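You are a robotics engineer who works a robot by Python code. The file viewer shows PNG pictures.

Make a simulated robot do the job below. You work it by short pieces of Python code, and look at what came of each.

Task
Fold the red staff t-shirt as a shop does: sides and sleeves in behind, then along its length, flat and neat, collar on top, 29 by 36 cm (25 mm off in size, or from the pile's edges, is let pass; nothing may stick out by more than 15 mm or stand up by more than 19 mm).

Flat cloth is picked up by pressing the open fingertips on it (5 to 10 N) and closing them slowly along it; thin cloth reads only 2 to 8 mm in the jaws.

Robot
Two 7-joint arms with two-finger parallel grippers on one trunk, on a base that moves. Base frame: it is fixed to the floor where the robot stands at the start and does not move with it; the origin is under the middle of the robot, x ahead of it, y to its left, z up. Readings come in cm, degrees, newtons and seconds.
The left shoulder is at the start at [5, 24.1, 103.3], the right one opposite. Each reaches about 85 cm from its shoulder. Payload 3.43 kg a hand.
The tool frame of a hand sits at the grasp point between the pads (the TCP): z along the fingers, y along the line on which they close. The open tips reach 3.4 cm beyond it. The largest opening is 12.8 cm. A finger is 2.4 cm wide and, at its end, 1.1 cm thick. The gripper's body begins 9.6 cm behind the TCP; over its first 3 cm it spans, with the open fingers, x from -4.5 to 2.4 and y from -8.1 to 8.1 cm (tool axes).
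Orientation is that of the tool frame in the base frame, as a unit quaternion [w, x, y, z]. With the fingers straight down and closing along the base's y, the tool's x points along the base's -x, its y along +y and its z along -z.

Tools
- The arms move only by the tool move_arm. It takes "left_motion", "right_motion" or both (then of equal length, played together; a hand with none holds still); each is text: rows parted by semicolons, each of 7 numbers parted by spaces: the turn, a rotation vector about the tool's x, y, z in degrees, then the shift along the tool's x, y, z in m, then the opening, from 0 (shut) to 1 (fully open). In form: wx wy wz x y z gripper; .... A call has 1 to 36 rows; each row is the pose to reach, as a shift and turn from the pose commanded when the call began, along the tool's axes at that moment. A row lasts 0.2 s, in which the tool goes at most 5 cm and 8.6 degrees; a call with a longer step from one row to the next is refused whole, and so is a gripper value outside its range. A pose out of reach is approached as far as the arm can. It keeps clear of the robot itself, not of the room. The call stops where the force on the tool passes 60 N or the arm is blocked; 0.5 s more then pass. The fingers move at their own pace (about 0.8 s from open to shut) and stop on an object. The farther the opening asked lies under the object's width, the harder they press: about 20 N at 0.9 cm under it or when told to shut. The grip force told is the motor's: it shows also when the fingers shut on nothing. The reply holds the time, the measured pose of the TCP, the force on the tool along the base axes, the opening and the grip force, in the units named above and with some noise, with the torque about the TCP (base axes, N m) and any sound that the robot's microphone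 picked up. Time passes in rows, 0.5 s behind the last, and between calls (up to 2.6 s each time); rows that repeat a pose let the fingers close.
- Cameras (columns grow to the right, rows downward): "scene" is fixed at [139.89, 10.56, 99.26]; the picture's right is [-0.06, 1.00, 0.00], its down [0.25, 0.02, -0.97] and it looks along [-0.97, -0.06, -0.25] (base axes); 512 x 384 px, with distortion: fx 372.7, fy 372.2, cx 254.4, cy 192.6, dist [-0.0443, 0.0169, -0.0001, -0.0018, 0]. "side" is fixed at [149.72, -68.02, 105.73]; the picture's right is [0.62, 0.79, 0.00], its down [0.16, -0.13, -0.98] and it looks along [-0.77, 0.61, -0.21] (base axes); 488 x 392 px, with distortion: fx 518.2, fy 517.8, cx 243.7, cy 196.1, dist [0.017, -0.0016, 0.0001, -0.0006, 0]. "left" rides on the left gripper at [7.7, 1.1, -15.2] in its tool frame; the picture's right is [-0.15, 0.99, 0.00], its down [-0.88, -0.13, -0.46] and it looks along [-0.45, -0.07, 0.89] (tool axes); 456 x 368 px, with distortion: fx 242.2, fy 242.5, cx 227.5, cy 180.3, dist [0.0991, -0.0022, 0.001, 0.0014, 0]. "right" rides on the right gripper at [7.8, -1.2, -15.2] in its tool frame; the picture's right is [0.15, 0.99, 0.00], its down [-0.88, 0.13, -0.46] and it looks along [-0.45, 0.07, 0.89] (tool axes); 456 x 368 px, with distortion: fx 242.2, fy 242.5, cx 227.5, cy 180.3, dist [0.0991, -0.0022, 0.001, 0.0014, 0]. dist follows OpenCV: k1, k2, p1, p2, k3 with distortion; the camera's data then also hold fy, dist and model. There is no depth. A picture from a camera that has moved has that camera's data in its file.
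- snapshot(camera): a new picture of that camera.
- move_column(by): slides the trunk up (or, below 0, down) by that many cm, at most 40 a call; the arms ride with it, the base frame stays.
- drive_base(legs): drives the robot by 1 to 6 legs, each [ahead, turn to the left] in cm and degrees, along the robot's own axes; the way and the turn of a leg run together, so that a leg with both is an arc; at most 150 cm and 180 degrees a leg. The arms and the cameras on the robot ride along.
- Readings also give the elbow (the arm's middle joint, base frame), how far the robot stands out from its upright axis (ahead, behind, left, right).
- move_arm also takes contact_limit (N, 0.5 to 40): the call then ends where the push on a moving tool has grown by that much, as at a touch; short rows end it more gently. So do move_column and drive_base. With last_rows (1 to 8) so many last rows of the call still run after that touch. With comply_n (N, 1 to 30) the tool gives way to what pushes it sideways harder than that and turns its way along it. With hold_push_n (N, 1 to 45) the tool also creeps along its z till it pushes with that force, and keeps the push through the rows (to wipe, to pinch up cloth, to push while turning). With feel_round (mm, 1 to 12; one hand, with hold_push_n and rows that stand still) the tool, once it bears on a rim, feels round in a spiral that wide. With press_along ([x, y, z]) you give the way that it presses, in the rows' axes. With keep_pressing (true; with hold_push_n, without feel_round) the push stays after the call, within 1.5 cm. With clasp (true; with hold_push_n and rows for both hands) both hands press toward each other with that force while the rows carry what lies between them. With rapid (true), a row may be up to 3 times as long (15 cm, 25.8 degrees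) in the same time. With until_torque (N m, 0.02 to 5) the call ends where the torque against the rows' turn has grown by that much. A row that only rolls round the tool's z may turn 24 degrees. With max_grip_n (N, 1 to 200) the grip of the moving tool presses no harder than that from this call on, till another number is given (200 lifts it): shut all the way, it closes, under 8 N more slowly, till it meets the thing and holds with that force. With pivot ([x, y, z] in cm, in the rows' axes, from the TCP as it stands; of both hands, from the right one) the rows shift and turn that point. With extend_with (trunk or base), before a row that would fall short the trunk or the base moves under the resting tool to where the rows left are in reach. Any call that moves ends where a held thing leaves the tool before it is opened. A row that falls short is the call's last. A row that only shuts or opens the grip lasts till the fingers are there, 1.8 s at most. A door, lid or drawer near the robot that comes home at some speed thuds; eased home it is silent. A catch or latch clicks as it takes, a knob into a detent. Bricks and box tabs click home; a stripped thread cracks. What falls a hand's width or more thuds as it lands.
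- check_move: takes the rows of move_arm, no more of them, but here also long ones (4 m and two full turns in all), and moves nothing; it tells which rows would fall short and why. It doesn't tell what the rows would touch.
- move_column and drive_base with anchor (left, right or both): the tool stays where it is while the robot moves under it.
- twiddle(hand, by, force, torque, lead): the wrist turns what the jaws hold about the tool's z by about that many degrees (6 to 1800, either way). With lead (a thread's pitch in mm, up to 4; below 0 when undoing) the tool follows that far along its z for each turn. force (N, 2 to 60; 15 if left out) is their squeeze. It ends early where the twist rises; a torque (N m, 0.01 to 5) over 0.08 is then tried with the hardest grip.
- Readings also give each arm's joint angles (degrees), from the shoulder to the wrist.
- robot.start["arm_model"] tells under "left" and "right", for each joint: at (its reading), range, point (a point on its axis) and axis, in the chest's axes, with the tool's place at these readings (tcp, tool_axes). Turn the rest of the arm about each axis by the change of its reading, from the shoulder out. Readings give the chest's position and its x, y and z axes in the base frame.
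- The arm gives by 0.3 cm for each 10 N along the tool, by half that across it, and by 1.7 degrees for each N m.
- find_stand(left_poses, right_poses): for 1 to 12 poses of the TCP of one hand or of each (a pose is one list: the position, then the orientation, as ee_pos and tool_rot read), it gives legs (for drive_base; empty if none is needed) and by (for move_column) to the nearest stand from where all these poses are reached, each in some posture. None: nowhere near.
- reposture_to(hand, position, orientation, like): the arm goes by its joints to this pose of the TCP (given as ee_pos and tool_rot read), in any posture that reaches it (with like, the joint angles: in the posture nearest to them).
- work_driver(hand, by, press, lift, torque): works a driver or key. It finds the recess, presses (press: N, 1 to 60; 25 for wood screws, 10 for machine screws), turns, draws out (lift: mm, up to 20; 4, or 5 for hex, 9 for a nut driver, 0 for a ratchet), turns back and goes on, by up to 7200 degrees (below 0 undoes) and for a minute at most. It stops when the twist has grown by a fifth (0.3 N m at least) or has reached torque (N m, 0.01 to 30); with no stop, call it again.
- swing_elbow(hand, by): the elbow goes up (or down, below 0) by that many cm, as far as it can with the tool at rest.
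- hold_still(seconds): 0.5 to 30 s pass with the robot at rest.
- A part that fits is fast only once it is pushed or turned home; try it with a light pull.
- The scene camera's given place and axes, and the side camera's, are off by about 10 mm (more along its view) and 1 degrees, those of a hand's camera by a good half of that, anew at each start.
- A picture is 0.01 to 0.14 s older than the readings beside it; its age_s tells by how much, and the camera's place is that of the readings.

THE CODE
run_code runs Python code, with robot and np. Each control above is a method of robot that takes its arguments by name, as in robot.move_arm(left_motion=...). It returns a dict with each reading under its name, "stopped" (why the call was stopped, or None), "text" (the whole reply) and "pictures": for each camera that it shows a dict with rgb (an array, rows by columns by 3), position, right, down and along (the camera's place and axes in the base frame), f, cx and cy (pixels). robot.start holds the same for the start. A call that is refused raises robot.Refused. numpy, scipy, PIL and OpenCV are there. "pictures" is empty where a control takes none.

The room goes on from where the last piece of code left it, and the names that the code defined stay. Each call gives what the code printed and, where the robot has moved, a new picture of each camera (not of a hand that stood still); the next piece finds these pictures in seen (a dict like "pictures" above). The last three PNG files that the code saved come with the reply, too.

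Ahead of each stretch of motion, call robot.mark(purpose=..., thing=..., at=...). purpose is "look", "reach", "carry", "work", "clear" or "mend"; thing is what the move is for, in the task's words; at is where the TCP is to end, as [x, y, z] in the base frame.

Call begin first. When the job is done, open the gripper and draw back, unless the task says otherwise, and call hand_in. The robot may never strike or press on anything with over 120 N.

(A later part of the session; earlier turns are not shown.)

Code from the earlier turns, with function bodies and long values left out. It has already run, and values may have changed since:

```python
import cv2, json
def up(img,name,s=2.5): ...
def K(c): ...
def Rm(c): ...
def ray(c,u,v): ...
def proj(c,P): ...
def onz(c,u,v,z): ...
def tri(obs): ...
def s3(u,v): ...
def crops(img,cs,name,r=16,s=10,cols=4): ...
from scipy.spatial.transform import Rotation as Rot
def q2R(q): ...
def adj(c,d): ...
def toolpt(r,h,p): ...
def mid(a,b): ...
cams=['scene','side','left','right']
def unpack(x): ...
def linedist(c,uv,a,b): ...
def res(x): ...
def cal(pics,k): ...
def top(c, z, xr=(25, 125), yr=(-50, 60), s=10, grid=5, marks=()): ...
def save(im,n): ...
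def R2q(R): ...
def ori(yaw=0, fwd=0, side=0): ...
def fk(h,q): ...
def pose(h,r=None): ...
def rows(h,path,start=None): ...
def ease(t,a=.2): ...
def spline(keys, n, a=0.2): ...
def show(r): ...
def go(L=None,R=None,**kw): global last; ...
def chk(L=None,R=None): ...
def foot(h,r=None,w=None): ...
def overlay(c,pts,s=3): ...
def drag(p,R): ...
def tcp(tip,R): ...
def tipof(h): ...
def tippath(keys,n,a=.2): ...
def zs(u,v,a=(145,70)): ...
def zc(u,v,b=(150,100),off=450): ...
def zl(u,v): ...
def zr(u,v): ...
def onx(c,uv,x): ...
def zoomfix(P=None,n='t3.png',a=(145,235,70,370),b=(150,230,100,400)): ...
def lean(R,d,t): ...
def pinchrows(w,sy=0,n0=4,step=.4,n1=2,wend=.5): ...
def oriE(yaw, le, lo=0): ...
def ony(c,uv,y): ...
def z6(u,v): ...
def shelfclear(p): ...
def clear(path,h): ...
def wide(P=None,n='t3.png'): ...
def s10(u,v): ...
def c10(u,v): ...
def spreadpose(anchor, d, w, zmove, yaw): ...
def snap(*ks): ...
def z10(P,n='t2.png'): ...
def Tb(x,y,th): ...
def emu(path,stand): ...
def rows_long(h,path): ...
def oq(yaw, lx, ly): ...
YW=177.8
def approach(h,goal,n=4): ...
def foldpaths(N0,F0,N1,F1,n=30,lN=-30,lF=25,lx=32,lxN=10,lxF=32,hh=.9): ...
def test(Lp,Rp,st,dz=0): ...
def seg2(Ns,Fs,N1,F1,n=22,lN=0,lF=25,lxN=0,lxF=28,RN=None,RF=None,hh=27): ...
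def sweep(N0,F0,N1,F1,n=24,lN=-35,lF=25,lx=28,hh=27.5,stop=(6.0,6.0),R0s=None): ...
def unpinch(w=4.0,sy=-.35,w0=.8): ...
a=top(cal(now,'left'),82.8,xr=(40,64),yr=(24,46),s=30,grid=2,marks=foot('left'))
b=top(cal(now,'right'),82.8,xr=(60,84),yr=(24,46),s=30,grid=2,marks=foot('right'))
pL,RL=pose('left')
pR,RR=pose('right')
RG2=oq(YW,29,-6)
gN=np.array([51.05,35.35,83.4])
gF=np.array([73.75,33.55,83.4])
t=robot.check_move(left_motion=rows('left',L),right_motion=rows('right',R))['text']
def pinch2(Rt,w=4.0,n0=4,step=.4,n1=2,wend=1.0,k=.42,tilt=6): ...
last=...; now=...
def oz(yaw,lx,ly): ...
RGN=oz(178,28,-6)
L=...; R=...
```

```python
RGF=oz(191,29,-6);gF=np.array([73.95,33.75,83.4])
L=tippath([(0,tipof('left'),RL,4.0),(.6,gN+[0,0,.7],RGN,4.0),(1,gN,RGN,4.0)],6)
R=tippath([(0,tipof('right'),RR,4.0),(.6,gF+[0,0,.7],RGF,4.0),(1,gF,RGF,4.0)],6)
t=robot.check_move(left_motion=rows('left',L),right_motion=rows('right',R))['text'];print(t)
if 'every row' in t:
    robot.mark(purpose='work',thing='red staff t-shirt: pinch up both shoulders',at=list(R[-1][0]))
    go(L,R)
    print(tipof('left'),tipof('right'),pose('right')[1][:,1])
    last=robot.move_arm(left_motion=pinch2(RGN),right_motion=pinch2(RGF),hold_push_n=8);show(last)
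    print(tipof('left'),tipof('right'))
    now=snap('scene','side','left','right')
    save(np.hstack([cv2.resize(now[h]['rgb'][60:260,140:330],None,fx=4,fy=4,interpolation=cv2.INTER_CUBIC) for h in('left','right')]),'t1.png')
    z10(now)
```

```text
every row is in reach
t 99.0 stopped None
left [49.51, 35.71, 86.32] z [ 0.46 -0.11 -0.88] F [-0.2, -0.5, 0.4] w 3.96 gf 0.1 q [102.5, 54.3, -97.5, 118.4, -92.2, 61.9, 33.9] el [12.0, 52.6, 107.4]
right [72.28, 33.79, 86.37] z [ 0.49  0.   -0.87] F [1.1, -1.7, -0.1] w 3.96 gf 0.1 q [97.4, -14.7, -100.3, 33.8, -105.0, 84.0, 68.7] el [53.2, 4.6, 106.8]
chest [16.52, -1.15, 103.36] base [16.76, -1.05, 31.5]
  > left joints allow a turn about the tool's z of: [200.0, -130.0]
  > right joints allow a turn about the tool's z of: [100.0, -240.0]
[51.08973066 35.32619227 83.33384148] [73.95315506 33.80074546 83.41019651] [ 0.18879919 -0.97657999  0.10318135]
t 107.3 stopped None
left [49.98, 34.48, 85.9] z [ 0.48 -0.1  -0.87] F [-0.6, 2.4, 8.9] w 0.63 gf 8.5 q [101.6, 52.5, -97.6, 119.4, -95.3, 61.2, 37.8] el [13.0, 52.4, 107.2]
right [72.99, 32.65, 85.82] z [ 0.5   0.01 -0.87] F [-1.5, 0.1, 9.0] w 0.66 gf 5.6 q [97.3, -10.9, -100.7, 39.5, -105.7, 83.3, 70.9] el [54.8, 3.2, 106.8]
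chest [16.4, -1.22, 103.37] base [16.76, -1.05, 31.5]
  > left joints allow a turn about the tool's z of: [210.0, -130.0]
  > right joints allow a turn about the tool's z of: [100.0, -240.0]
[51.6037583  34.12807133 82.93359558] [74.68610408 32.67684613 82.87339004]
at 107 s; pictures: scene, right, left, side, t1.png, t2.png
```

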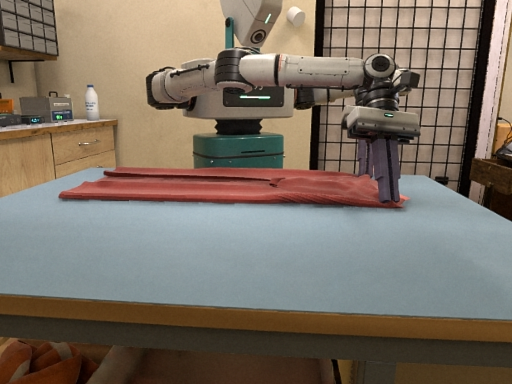

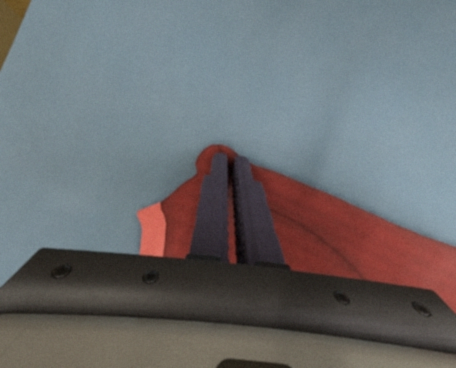

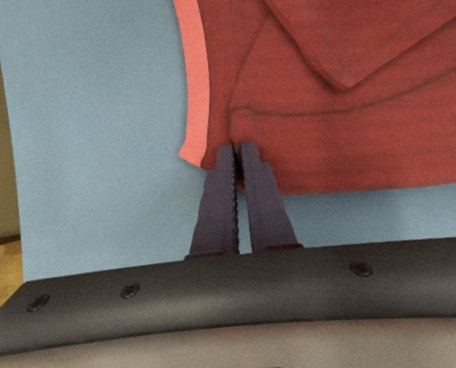

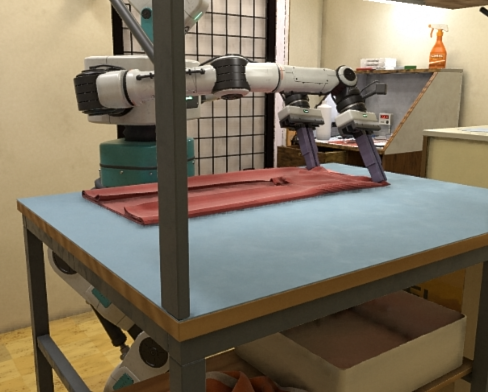

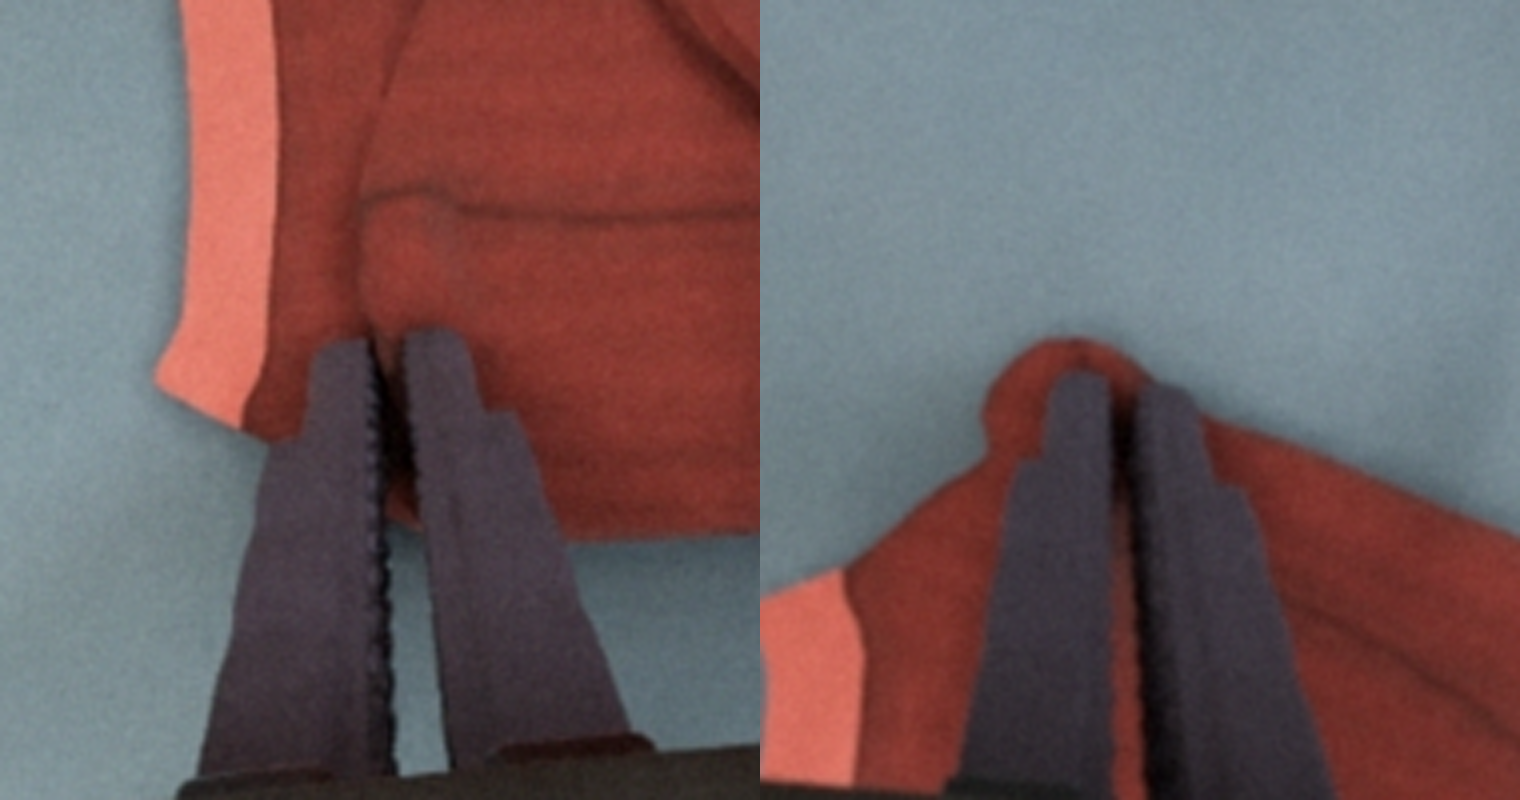

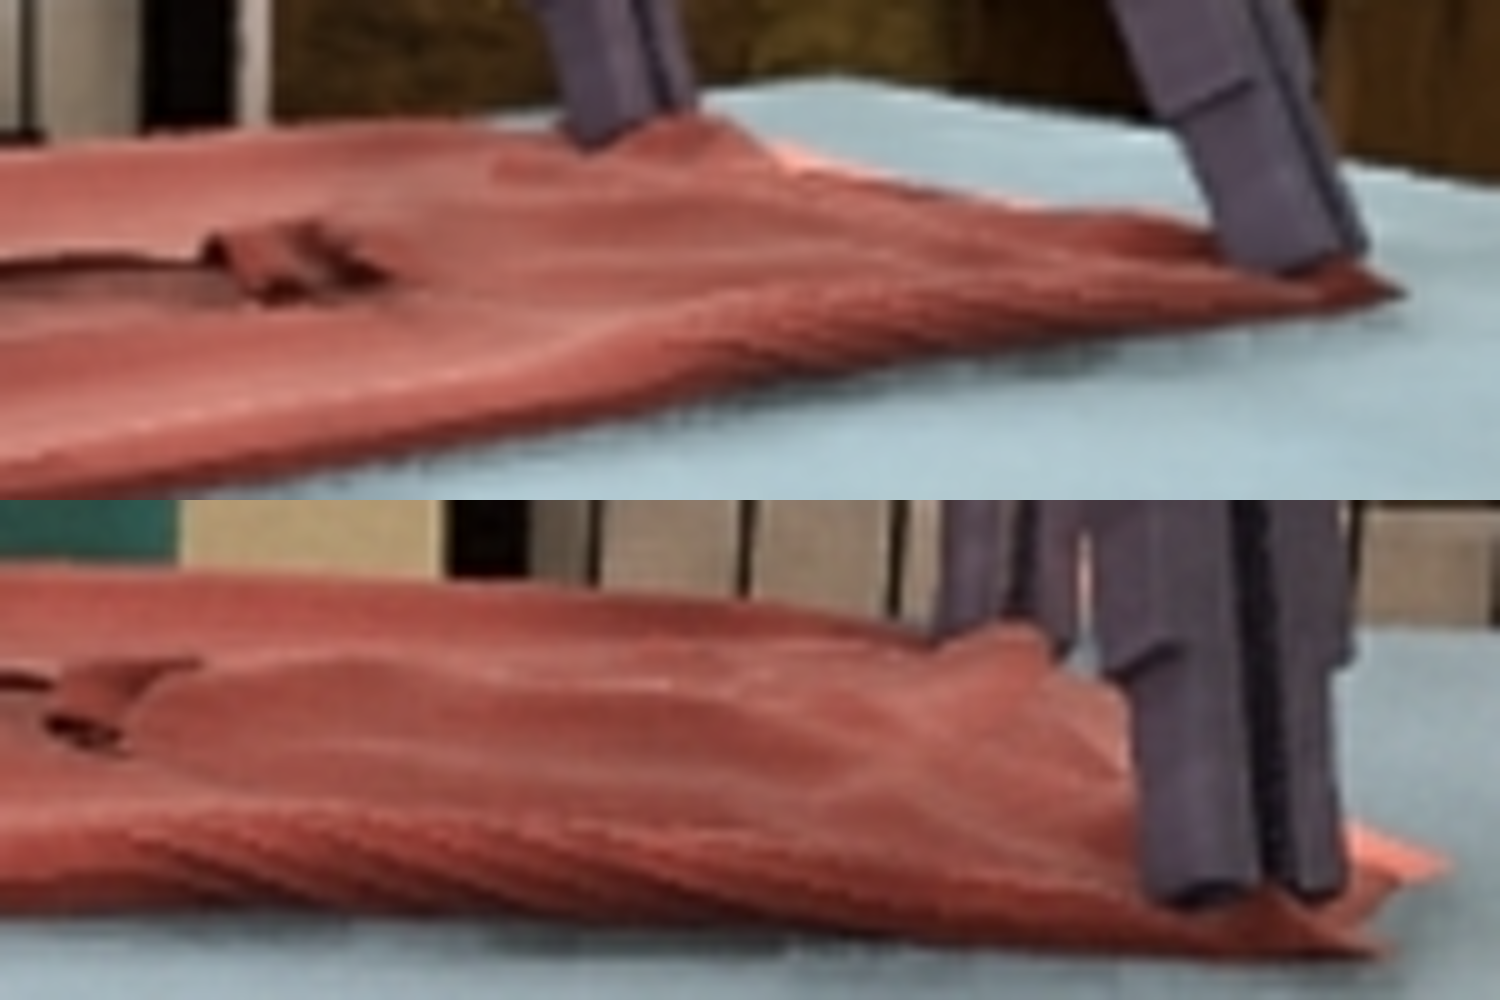

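```python
pL,RL=pose('left');pR,RR=pose('right')
tl=tipof('left');tr=tipof('right')
L=tippath([(0,tl,RGN,0),(1,(51.3,32.6,88),oz(178,27,-2),0)],6,.3)
R=tippath([(0,tr,RGF,0),(1,(74.5,31.1,88),oz(186,29,0),0)],6,.3)
chk(L,R)
robot.mark(purpose='work',thing='red staff t-shirt: fold the collar half over the hem half',at=[71,-26,89])
r=go(L,R)
now=snap('scene','side','left','right')
save(np.hstack([cv2.resize(now[h]['rgb'][60:260,140:330],None,fx=4,fy=4,interpolation=cv2.INTER_CUBIC) for h in('left','right')]),'t1.png')
save(np.vstack([cv2.resize(now['side']['rgb'][135:205,250:400],None,fx=8,fy=8,interpolation=cv2.INTER_CUBIC),cv2.resize(now['scene']['rgb'][145:212,280:430],None,fx=8,fy=8,interpolation=cv2.INTER_CUBIC)]),'t2.png')
```

```text
every row is in reach
t 108.8 stopped None
left [49.82, 32.71, 90.43] z [ 0.44 -0.06 -0.89] F [1.0, -1.2, -1.9] w 0.43 gf 20.0 q [107.4, 47.9, -94.0, 119.1, -90.2, 69.8, 40.3] el [15.0, 51.61, 109.9]
right [73.03, 30.87, 90.36] z [ 0.47  0.05 -0.88] F [2.0, -2.4, -0.8] w 0.4 gf 19.7 q [102.2, -3.8, -97.3, 49.6, -103.5, 86.4, 78.8] el [57.0, 0.2, 109.6]
chest [16.52, -1.16, 103.36] base [16.76, -1.05, 31.5]
  > left joints allow a turn about the tool's z of: [210.0, -130.0]
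  > right joints allow a turn about the tool's z of: [90.0, -250.0]
at 109 s; pictures: scene, right, left, side, t1.png, t2.png
```

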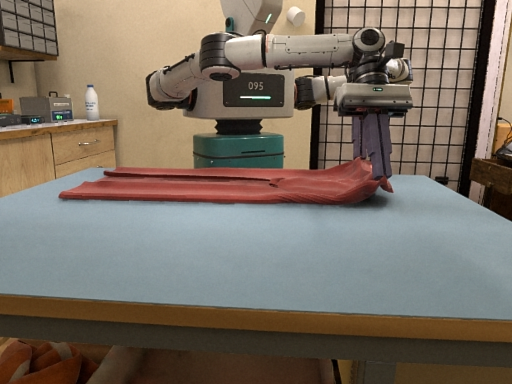

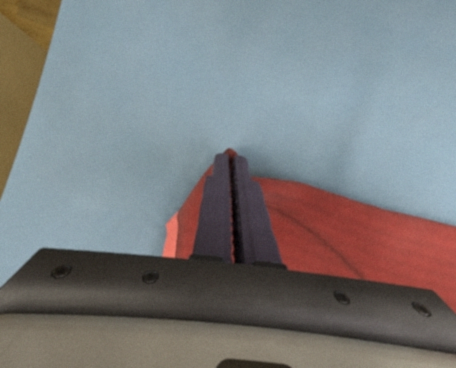

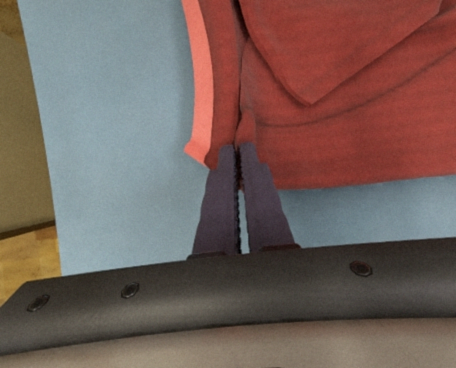

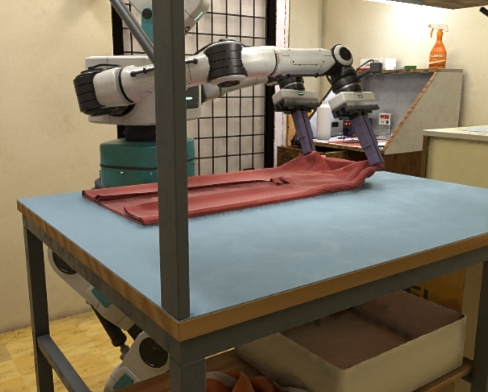

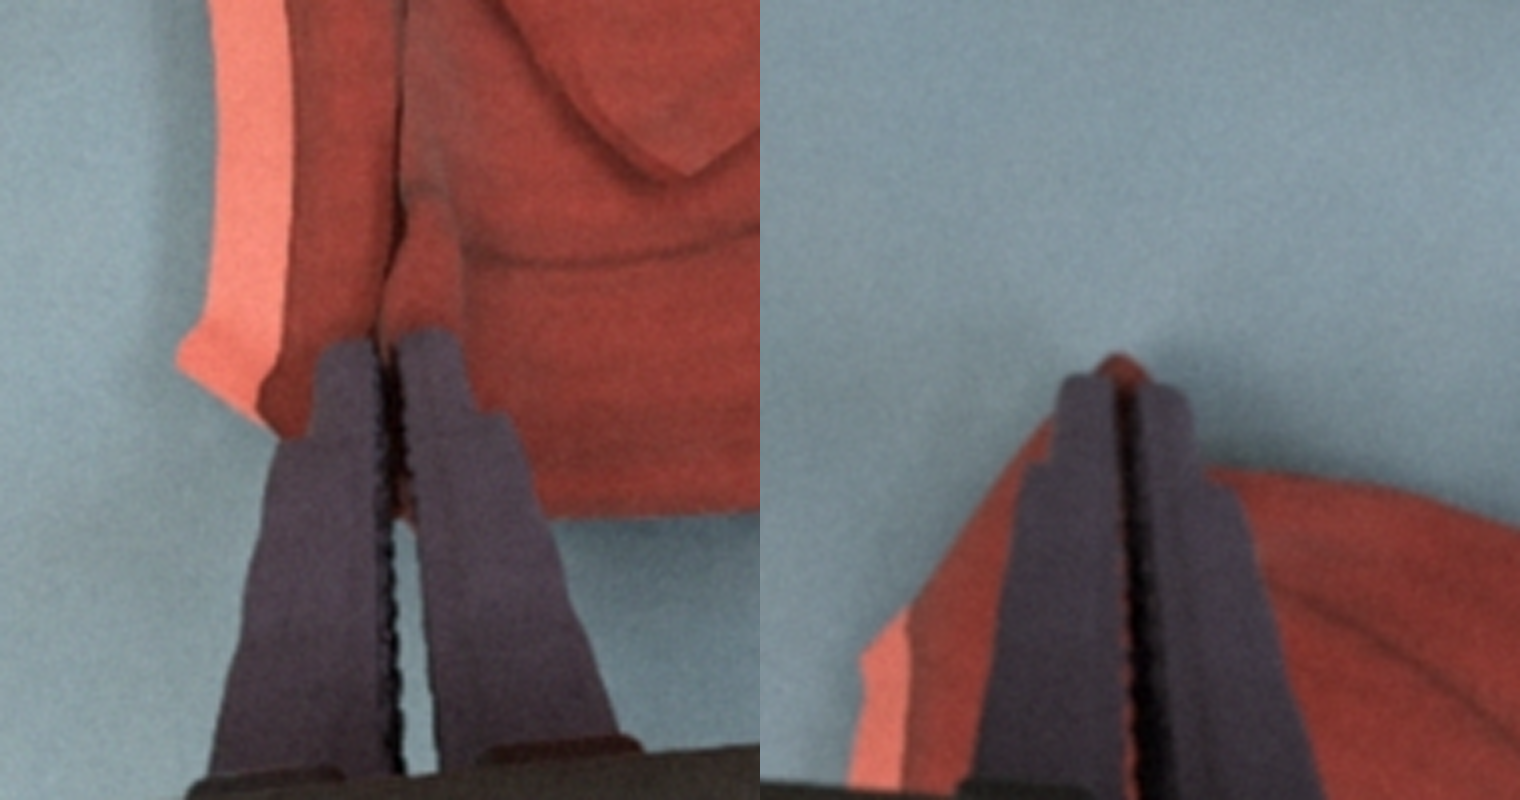

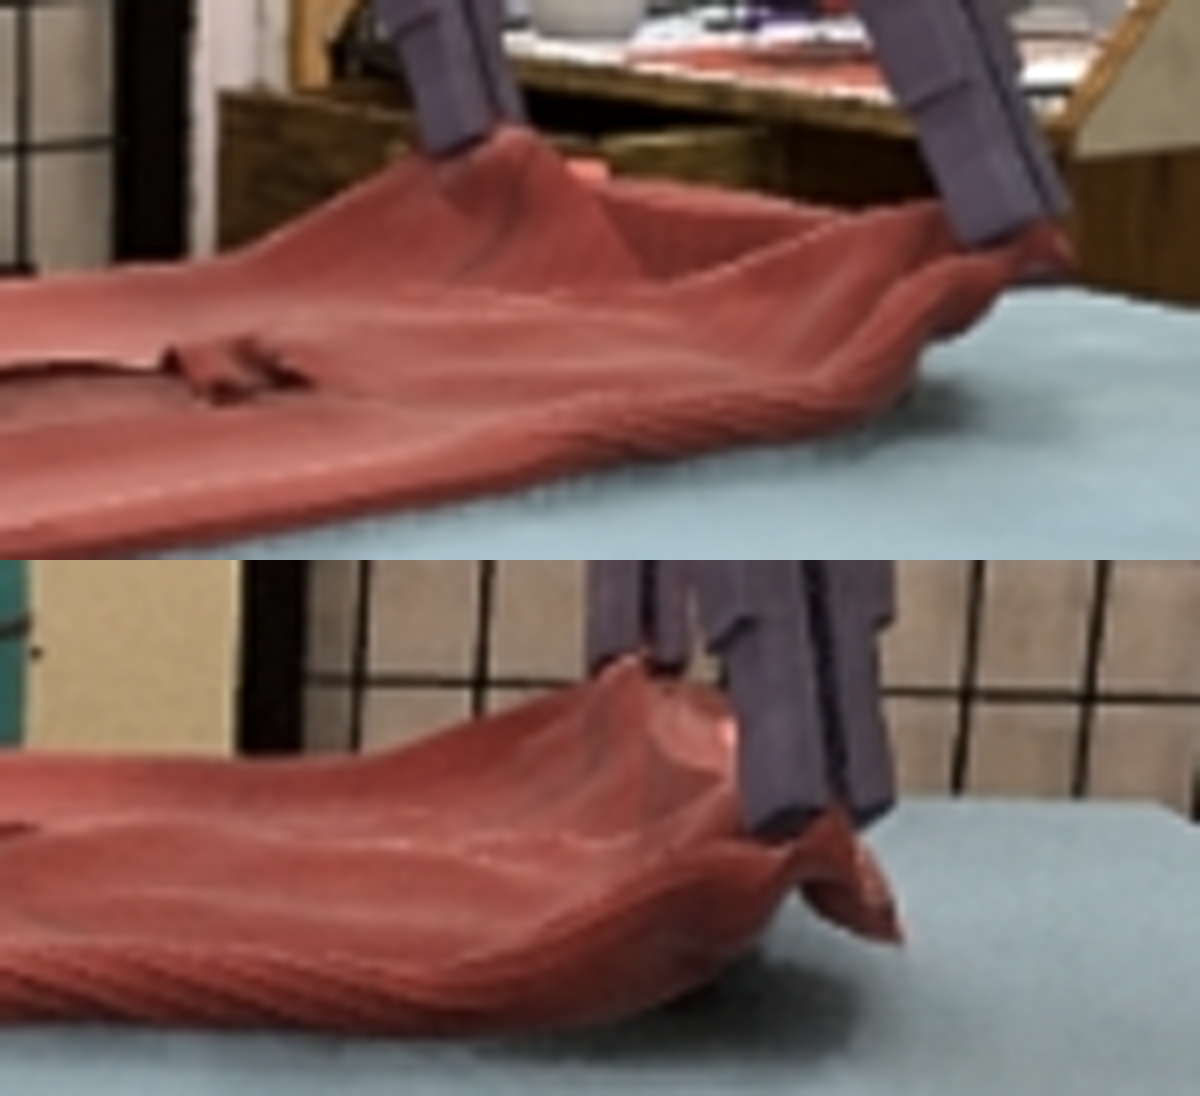

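```python
pL,RL=pose('left');pR,RR=pose('right')
tl=tipof('left');tr=tipof('right')
def mk(yend=-16.3,zend=94.2,lN=-35,lxN=4):
    L=tippath([(0,tl,RL,0),(.24,(50.9,23.5,100.5),oq(178,22,-7),0),(.52,(50.2,6.5,110.3),oq(178,13,lN*.6),0),(.7,(49.8,-3.5,106.3),oq(178,7,lN*.85),0),(1,(49.4,yend,zend),oq(178,lxN,lN),0)],21,.14)
    R=tippath([(0,tr,RR,0),(.24,(74.1,22.6,100.3),oq(181,30,8),0),(.52,(73.3,6.0,110.0),oq(178,32,18),0),(.7,(72.9,-3.9,106.1),oq(178,31,24),0),(1,(72.6,yend-.2,zend),oq(178,29,27),0)],21,.14)
    return L,R
L,R=mk()
print(clear(R,'right'))
chk(L,R)
```

```text
[11.8 10.4  8.3  6.4  5.3  5.   5.1  5.2  5.3  5.4  5.5  5.3  5.2  5.
  4.9  4.7  4.7  5.5  6.7  7.6  7.9]
left hand would fall short: row 21 (row 21: the arm would meet the robot's body; short by 0.4 cm and 0.0 degrees; the last pose is in reach with the trunk moved by 15.0 cm; with extend_with the robot looks for a place from which the rows are in reach)
at 110 s; pictures: scene, side
```

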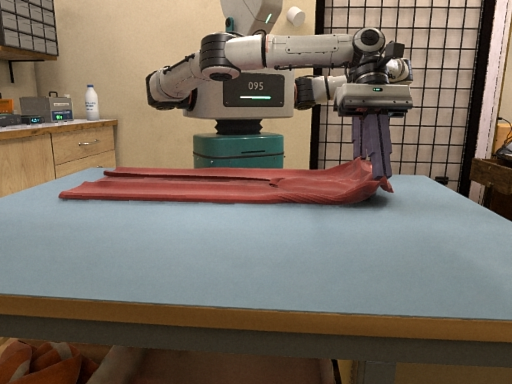

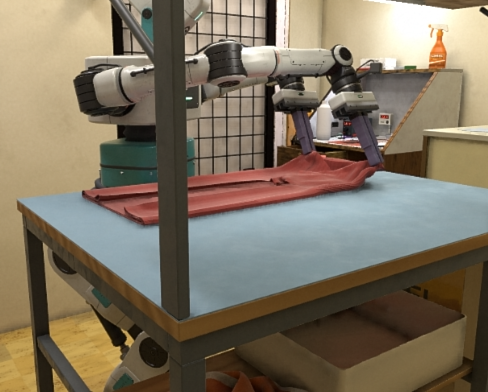

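```python
lN=-35;yend=-15.2;zend=95
L=tippath([(0,tl,RL,0),(.24,(50.6,23.5,100.5),oq(178,23,-7),0),(.53,(49.7,6.5,110.3),oq(178,15,lN*.6),0),(.72,(49.5,-3.5,106.3),oq(178,8,lN*.85),0),(1,(49.4,yend,zend),oq(178,4,lN),0)],21,.14)
R=tippath([(0,tr,RR,0),(.24,(73.8,22.6,100.3),oq(181,32,8),0),(.53,(72.8,6.0,110.0),oq(178,35,18),0),(.72,(72.6,-3.9,106.1),oq(178,34,24),0),(1,(72.6,yend-.2,zend),oq(178,30,27),0)],21,.14)
print(clear(R,'right').min())
t=robot.check_move(left_motion=rows('left',L),right_motion=rows('right',R))['text'];print(t)
if 'every row' in t:
    r=go(L,R)
```

```text
5.5
every row is in reach
t 114.2 stopped None
left [49.06, -13.3, 97.52] z [ 0.07 -0.57 -0.82] F [0.5, 0.4, 0.2] w 0.43 gf 19.7 q [114.4, -14.3, -84.2, 86.9, -57.9, 56.7, 67.7] el [36.0, 27.9, 115.7]
right [70.63, -16.73, 97.56] z [ 0.5   0.39 -0.77] F [0.2, -3.1, -2.4] w 0.36 gf 19.8 q [117.8, 104.8, -84.2, 130.9, -87.9, 82.2, 68.4] el [44.7, -47.9, 100.7]
chest [16.53, -1.15, 103.3] base [16.76, -1.05, 31.5]
  > left joints allow a turn about the tool's z of: [170.0, -60.0]
  > right joints allow a turn about the tool's z of: [100.0, -240.0]
at 114 s; pictures: scene, right, left, side
```

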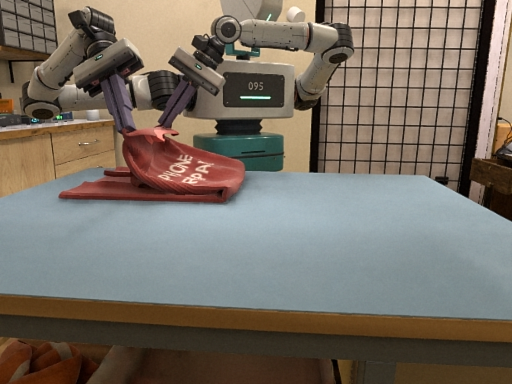

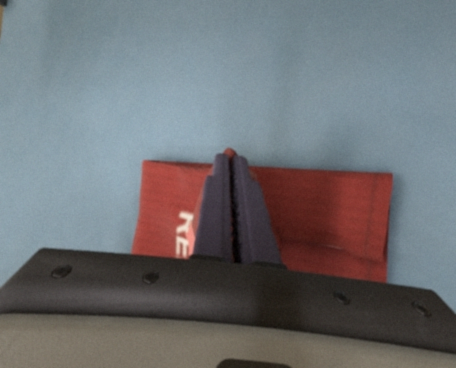

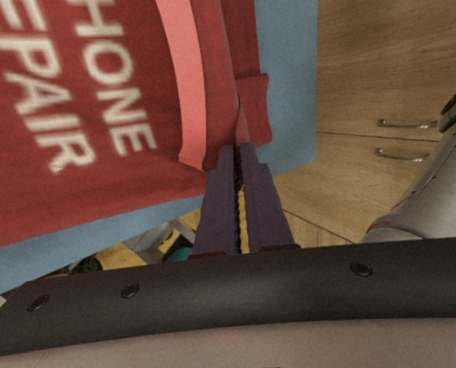

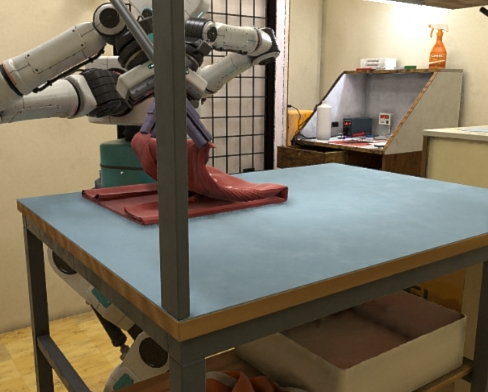

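```python
save(np.vstack([cv2.resize(seen['side']['rgb'][115:235,70:310],None,fx=6,fy=6,interpolation=cv2.INTER_CUBIC),cv2.resize(seen['scene']['rgb'][110:215,40:280],None,fx=6,fy=6,interpolation=cv2.INTER_CUBIC)]),'t2.png')
a=top(cal(seen,'left'),83.5,xr=(38,80),yr=(-36,12),s=15,grid=2)
b=top(cal(seen,'right'),83.5,xr=(38,80),yr=(-36,12),s=15,grid=2)
save(np.hstack([a,b]),'t1.png')
print(tipof('left'),tipof('right'))
```

```text
[ 49.28132503 -15.23416699  94.73252564] [ 72.34610514 -15.41077544  94.93804849]
at 114 s; pictures: t2.png, t1.png
```

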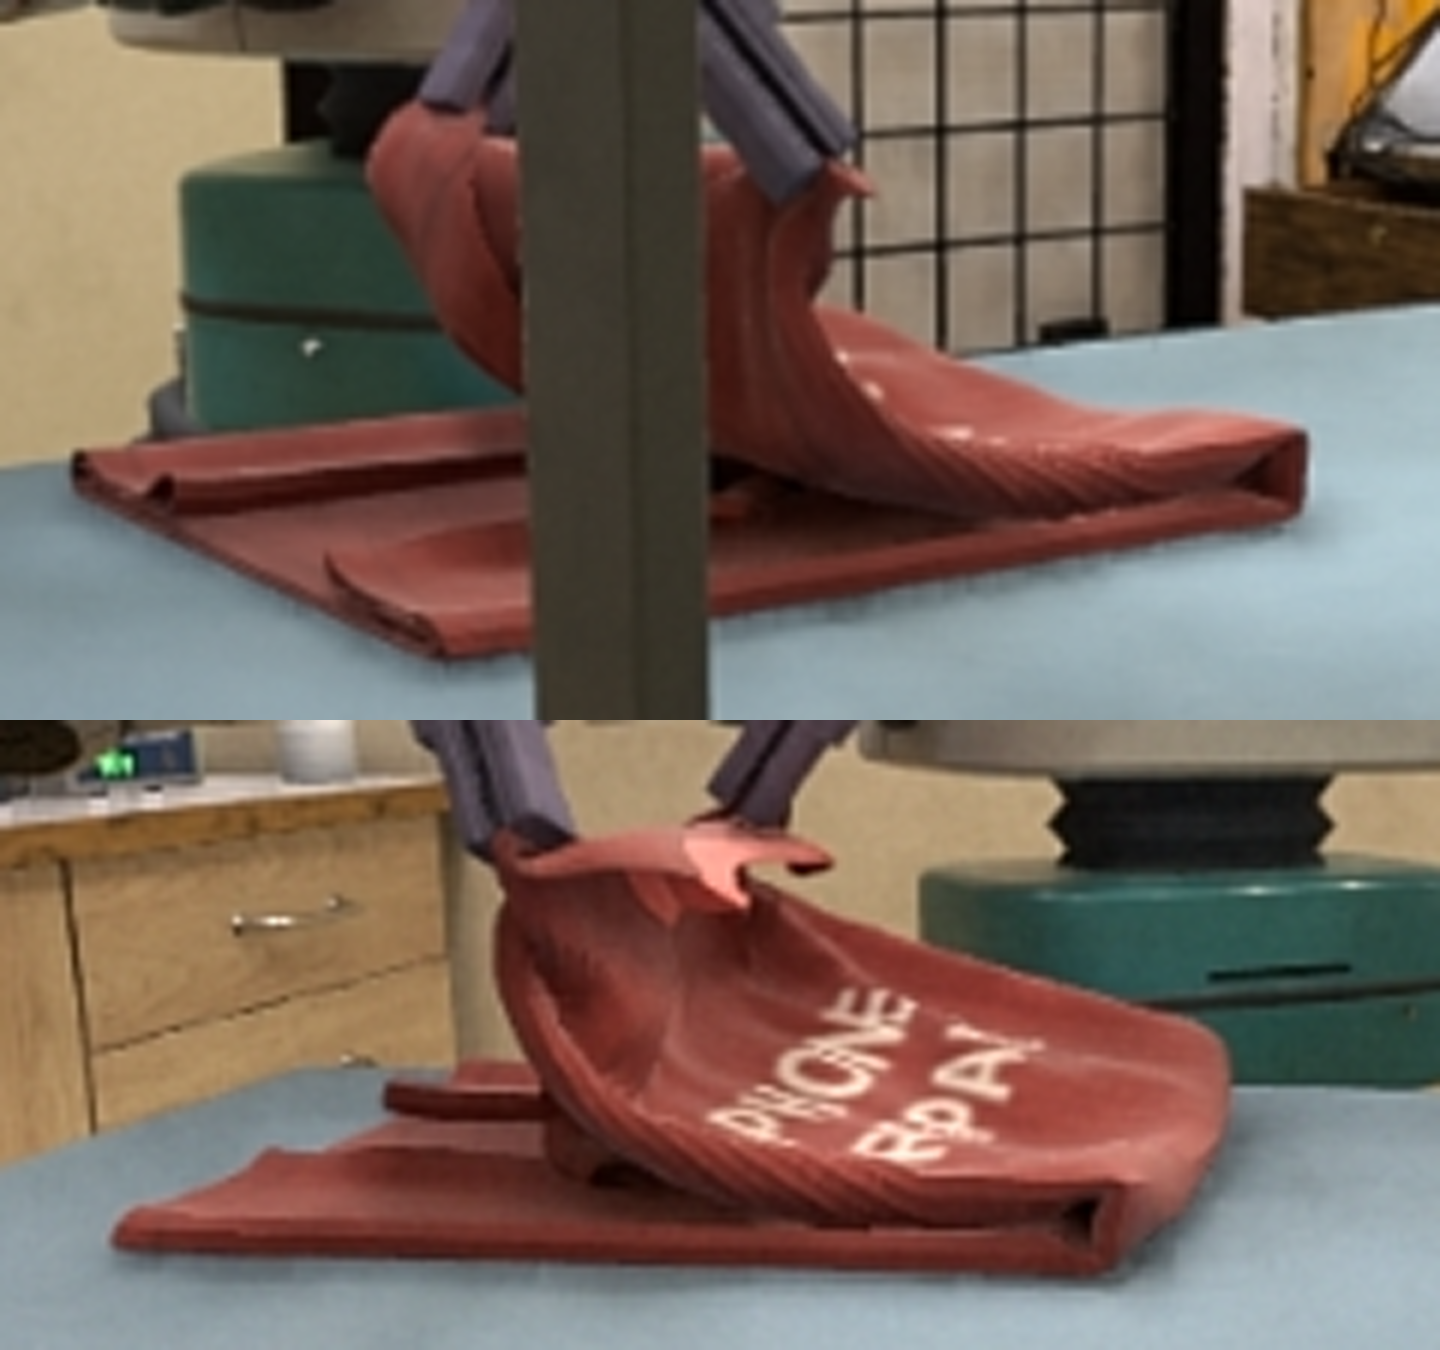

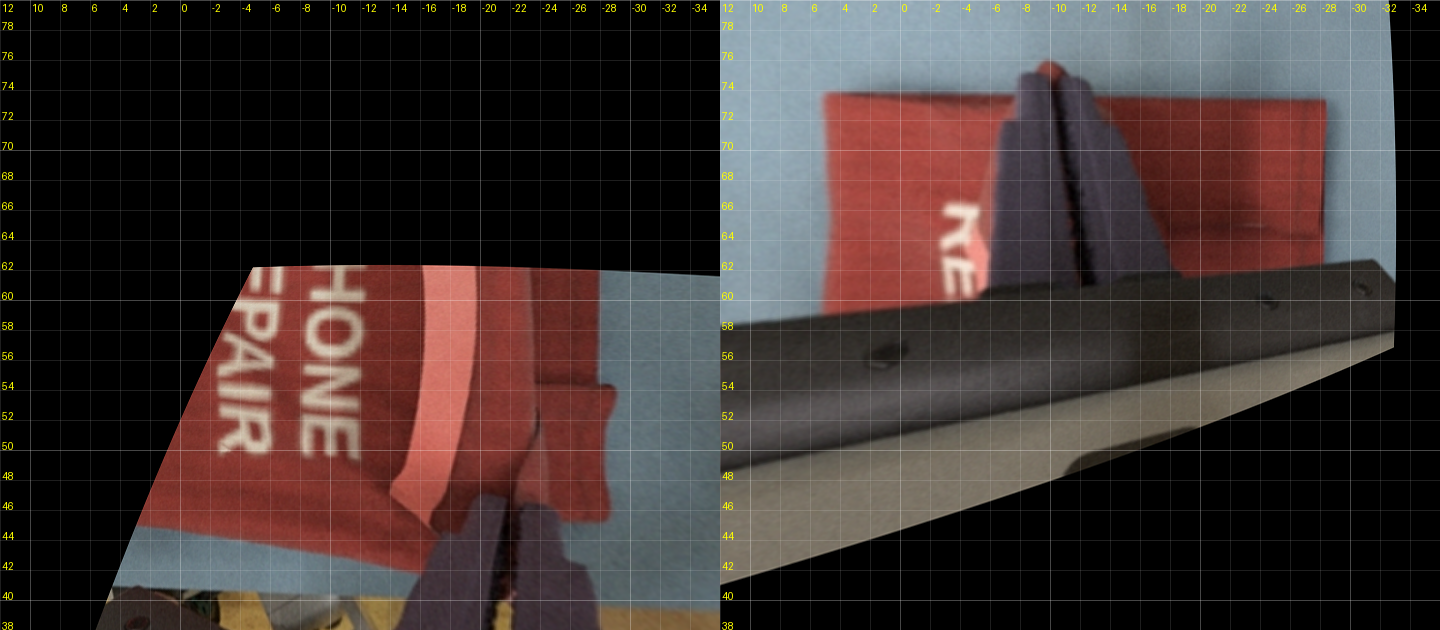

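```python
pL,RL=pose('left');pR,RR=pose('right')
tl=tipof('left');tr=tipof('right')
for lN,lxN in[(10,8),(20,8),(30,5)]:
    L=tippath([(0,tl,RL,0),(1,(49.1,-25.5,86),oq(178,lxN,lN),0)],7)
    R=tippath([(0,tr,RR,0),(1,(72.3,-25.7,86),oq(178,22,40),0)],7)
    L+=tippath([(0,(49.1,-25.5,86),oq(178,lxN,lN),4),(1,(49,-35,84.5),oq(178,0,-10),4)],4)
    R+=tippath([(0,(72.3,-25.7,86),oq(178,22,40),4),(1,(71,-35,84.5),oq(178,15,0),4)],4)
    for th in(-20,-27,-34): print(lN,th,test(L,R,(16.8,-1.05,th)))
```

```text
10 -20 left hand would fall short: row 10, 11, 12, 13, 14, 15 (row 10: the arm would meet the robot's body; short by 0.9 cm and 3.0 degrees; the last pose is in reach with the trunk moved by 5.0 cm)
10 -27 every row is in reach
10 -34 every row is in reach
20 -20 left hand would fall short: row 10, 11, 12, 13, 14, 15 (row 10: the arm would meet the robot's body; short by 2.8 cm and 10.0 degrees; the last pose is in reach with the trunk moved by 5.0 cm)
20 -27 left hand would fall short: row 11, 12 (row 11: the arm would meet the robot's body; short by 1.1 cm and 4.0 degrees)
20 -34 every row is in reach
30 -20 left hand would fall short: row 9, 10, 11, 12, 13, 14, 15 (row 9: the arm would meet the robot's body; short by 1.5 cm and 6.0 degrees; the last pose is in reach with the trunk moved by 5.0 cm)
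30 -27 left hand would fall short: row 10, 11, 12, 13 (row 10: the arm would meet the robot's body; short by 1.4 cm and 5.0 degrees)
30 -34 left hand would fall short: row 10, 11 (row 10: the arm would meet the robot's body; short by 0.4 cm and 1.0 degrees)
at 114 s; pictures: scene, side
```

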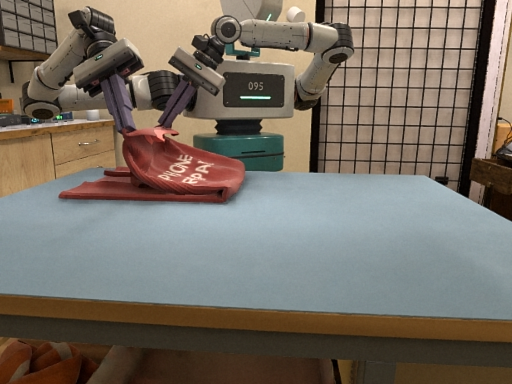

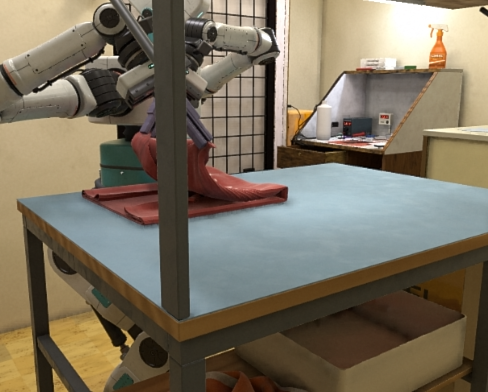

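```python
robot.mark(purpose='work',thing='red staff t-shirt: fold the collar half over the hem half',at=[71,-26,89])
last=robot.drive_base(legs=[[0,-65.5]],anchor='both');show(last)
print(tipof('left'),tipof('right'))
```

```text
t 124.0 stopped None
left [49.02, -13.38, 97.53] z [ 0.06 -0.57 -0.82] F [-1.3, -0.8, 0.1] w 0.43 gf 20.0 q [141.1, 52.5, -107.9, 139.4, -72.8, 54.9, 120.3] el [58.3, 28.0, 118.8]
right [70.68, -16.85, 97.57] z [ 0.5   0.39 -0.77] F [-0.4, -2.3, -2.1] w 0.36 gf 19.9 q [101.6, 2.0, -83.4, 66.9, -78.1, 61.4, 41.3] el [32.9, -40.2, 109.8]
chest [16.53, -1.15, 103.31] base [16.66, -0.96, -34.0]
[ 49.22692842 -15.30975381  94.73836413] [ 72.39457164 -15.52309948  94.95092018]
at 124 s; pictures: scene, side
```

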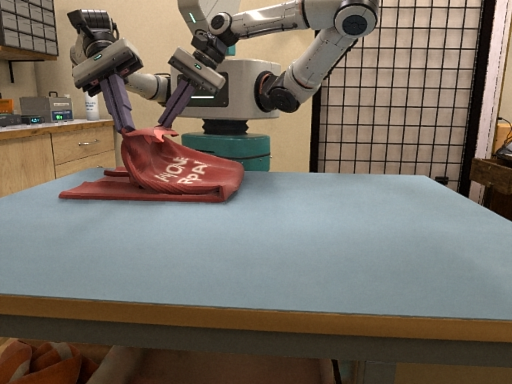

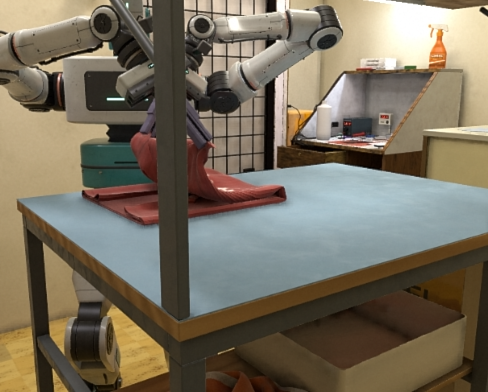

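```python
now=snap('scene','side','left','right')
Cc={k:cal(now,k) for k in cams}
save(np.vstack([cv2.resize(now['side']['rgb'][115:235,70:310],None,fx=6,fy=6,interpolation=cv2.INTER_CUBIC),cv2.resize(now['scene']['rgb'][110:215,40:280],None,fx=6,fy=6,interpolation=cv2.INTER_CUBIC)]),'t2.png')
a=top(Cc['left'],82.8,xr=(38,80),yr=(-36,12),s=15,grid=2)
b=top(Cc['right'],82.8,xr=(38,80),yr=(-36,12),s=15,grid=2)
save(np.hstack([a,b]),'t1.png')
print(Cc['left']['position'],Cc['right']['position'])
```

```text
[ 55.14917371  -5.18578382 110.44245953] [ 69.81468288 -23.69095666 113.66522779]
at 124 s; pictures: t2.png, t1.png
```

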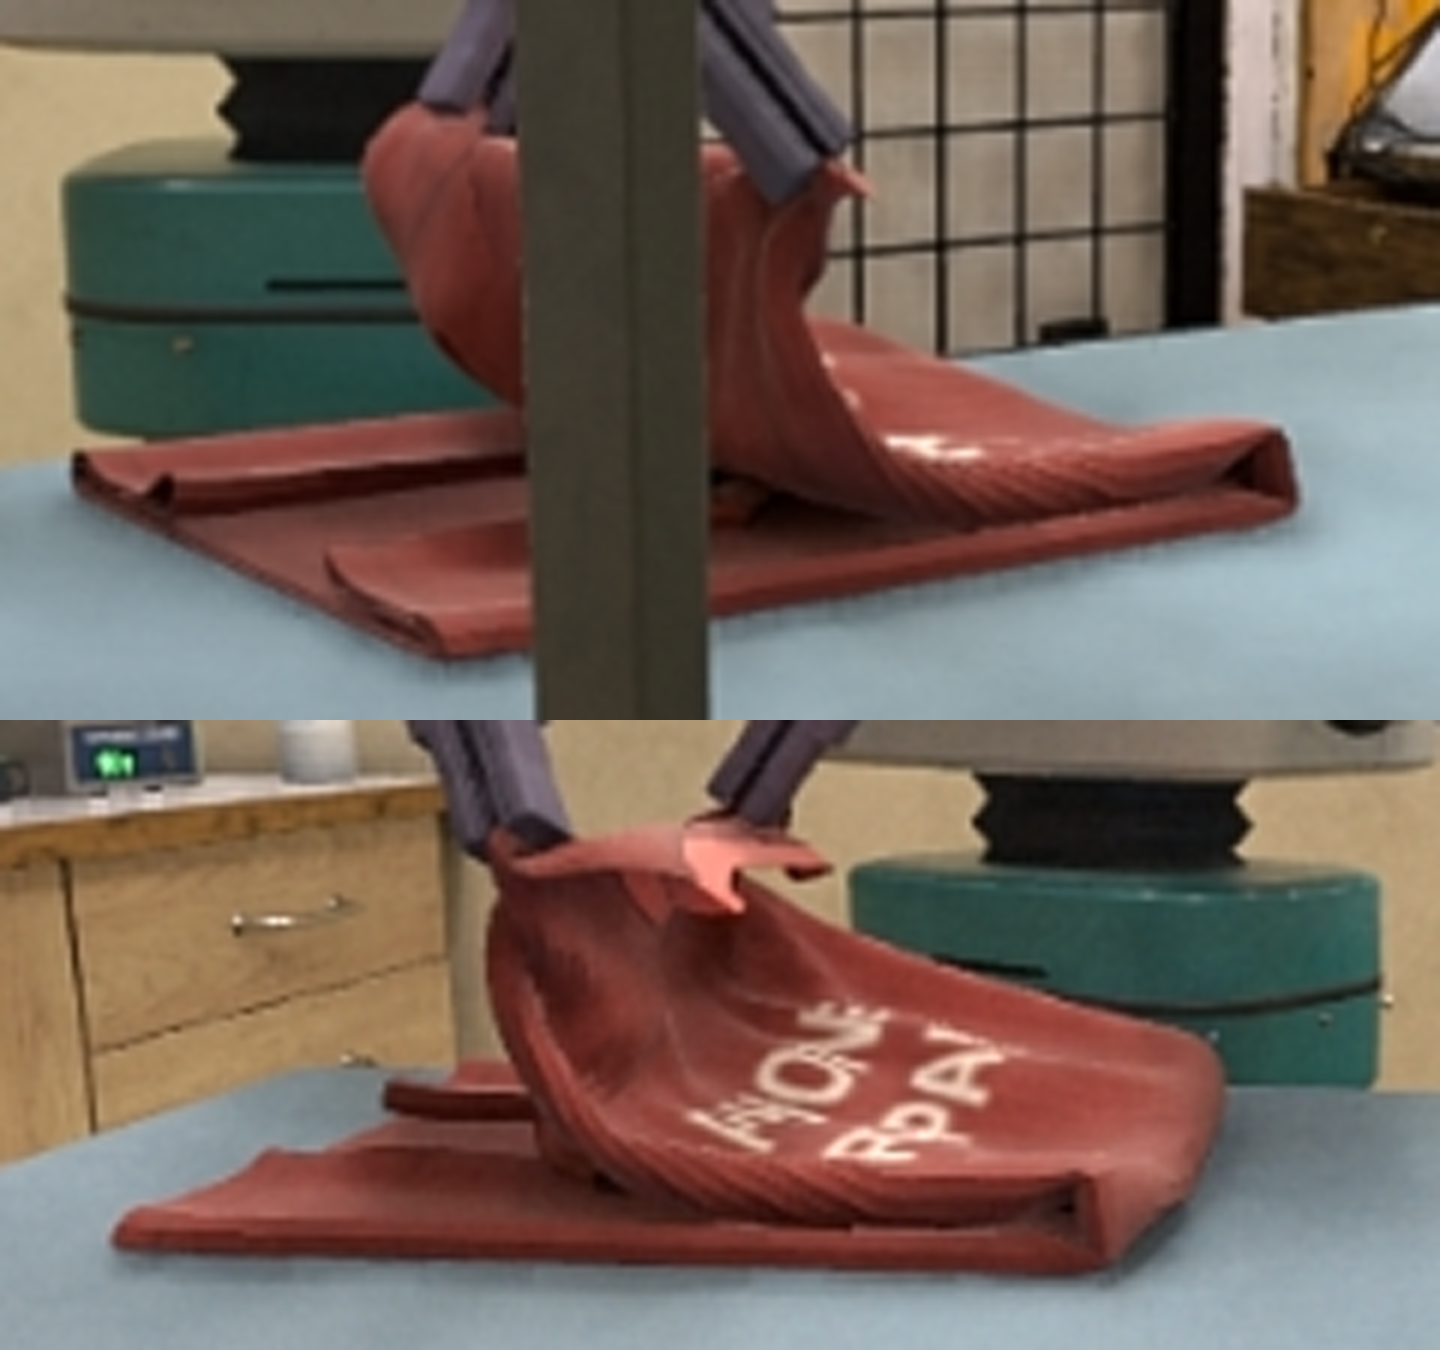

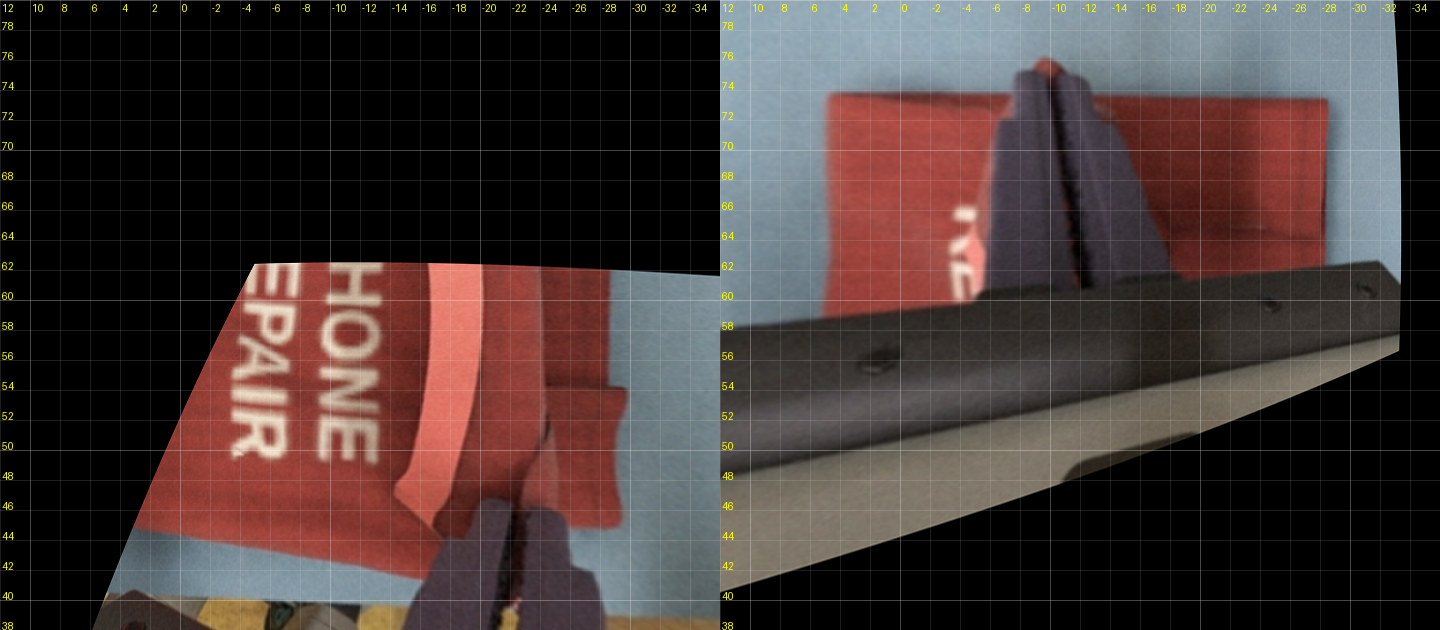

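```python
print(tri([(Cc['side'],285.8,199.6),(Cc['scene'],224.6,199.9)]),tri([(Cc['side'],283.3,186.3),(Cc['scene'],220.8,185.3)]))
pL,RL=pose('left');pR,RR=pose('right')
tl=tipof('left');tr=tipof('right')
def mk(lN,lF):
    L=tippath([(0,tl,RL,0),(.55,(49.3,-21.6,90.3),oq(178,8,-35+(lN+35)*.6),0),(1,(49.2,-25.6,85.6),oq(178,10,lN),0)],15,.2)
    R=tippath([(0,tr,RR,0),(.55,(72.4,-21.8,90.3),oq(178,27,27+(lF-27)*.6),0),(1,(72.3,-25.8,85.6),oq(178,24,lF),0)],15,.2)
    return L,R
for lN,lF in[(22,50),(18,48),(14,45),(10,40)]:
    L,R=mk(lN,lF)
    t=robot.check_move(left_motion=rows('left',L),right_motion=rows('right',R))['text'];print(lN,lF,t[:160])
    if 'every row' in t: break
if 'every row' in t:
    r=go(L,R)
    now=snap('scene','side','left','right');Cc={k:cal(now,k) for k in cams}
    def z6v(P,n='t2.png'): save(np.vstack([cv2.resize(P['side']['rgb'][155:235,60:310],None,fx=6,fy=6,interpolation=cv2.INTER_CUBIC),cv2.resize(P['scene']['rgb'][145:215,15:265],None,fx=6,fy=6,interpolation=cv2.INTER_CUBIC)]),n)
    z6v(now)
    def hands(P,z=84.5,n='t1.png'): save(np.hstack([top(cal(P,h),z,xr=(38,80),yr=(-40,10),s=15,grid=2) for h in('left','right')]),n)
    hands(now)
```

```text
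(array([74.04981896,  2.88149751, 82.56553114]), [array([-0. , -0.2]), array([-0. ,  0.3])]) (array([73.94551825,  2.20678215, 85.33655059]), [array([0. , 0.1]), array([ 0. , -0.1])])
22 50 every row is in reach
t 127.6 stopped None
left [48.6, -26.83, 88.68] z [ 0.18  0.37 -0.91] F [-0.3, 0.7, 2.2] w 0.4 gf 19.8 q [119.8, -15.5, -115.6, 67.4, -53.7, 97.7, 100.5] el [50.1, -6.8, 117.2]
right [70.9, -28.14, 87.56] z [ 0.41  0.7  -0.59] F [1.4, -1.6, -2.4] w 0.36 gf 20.2 q [81.1, 7.7, -71.6, 44.5, -60.3, 69.2, 6.8] el [31.3, -43.0, 99.1]
chest [16.52, -1.15, 103.31] base [16.66, -0.96, -34.0]
  > left joints allow a turn about the tool's z of: [40.0, 0.0]
  > right joints allow a turn about the tool's z of: [170.0, -180.0]
at 128 s; pictures: scene, right, left, side, t2.png, t1.png
```

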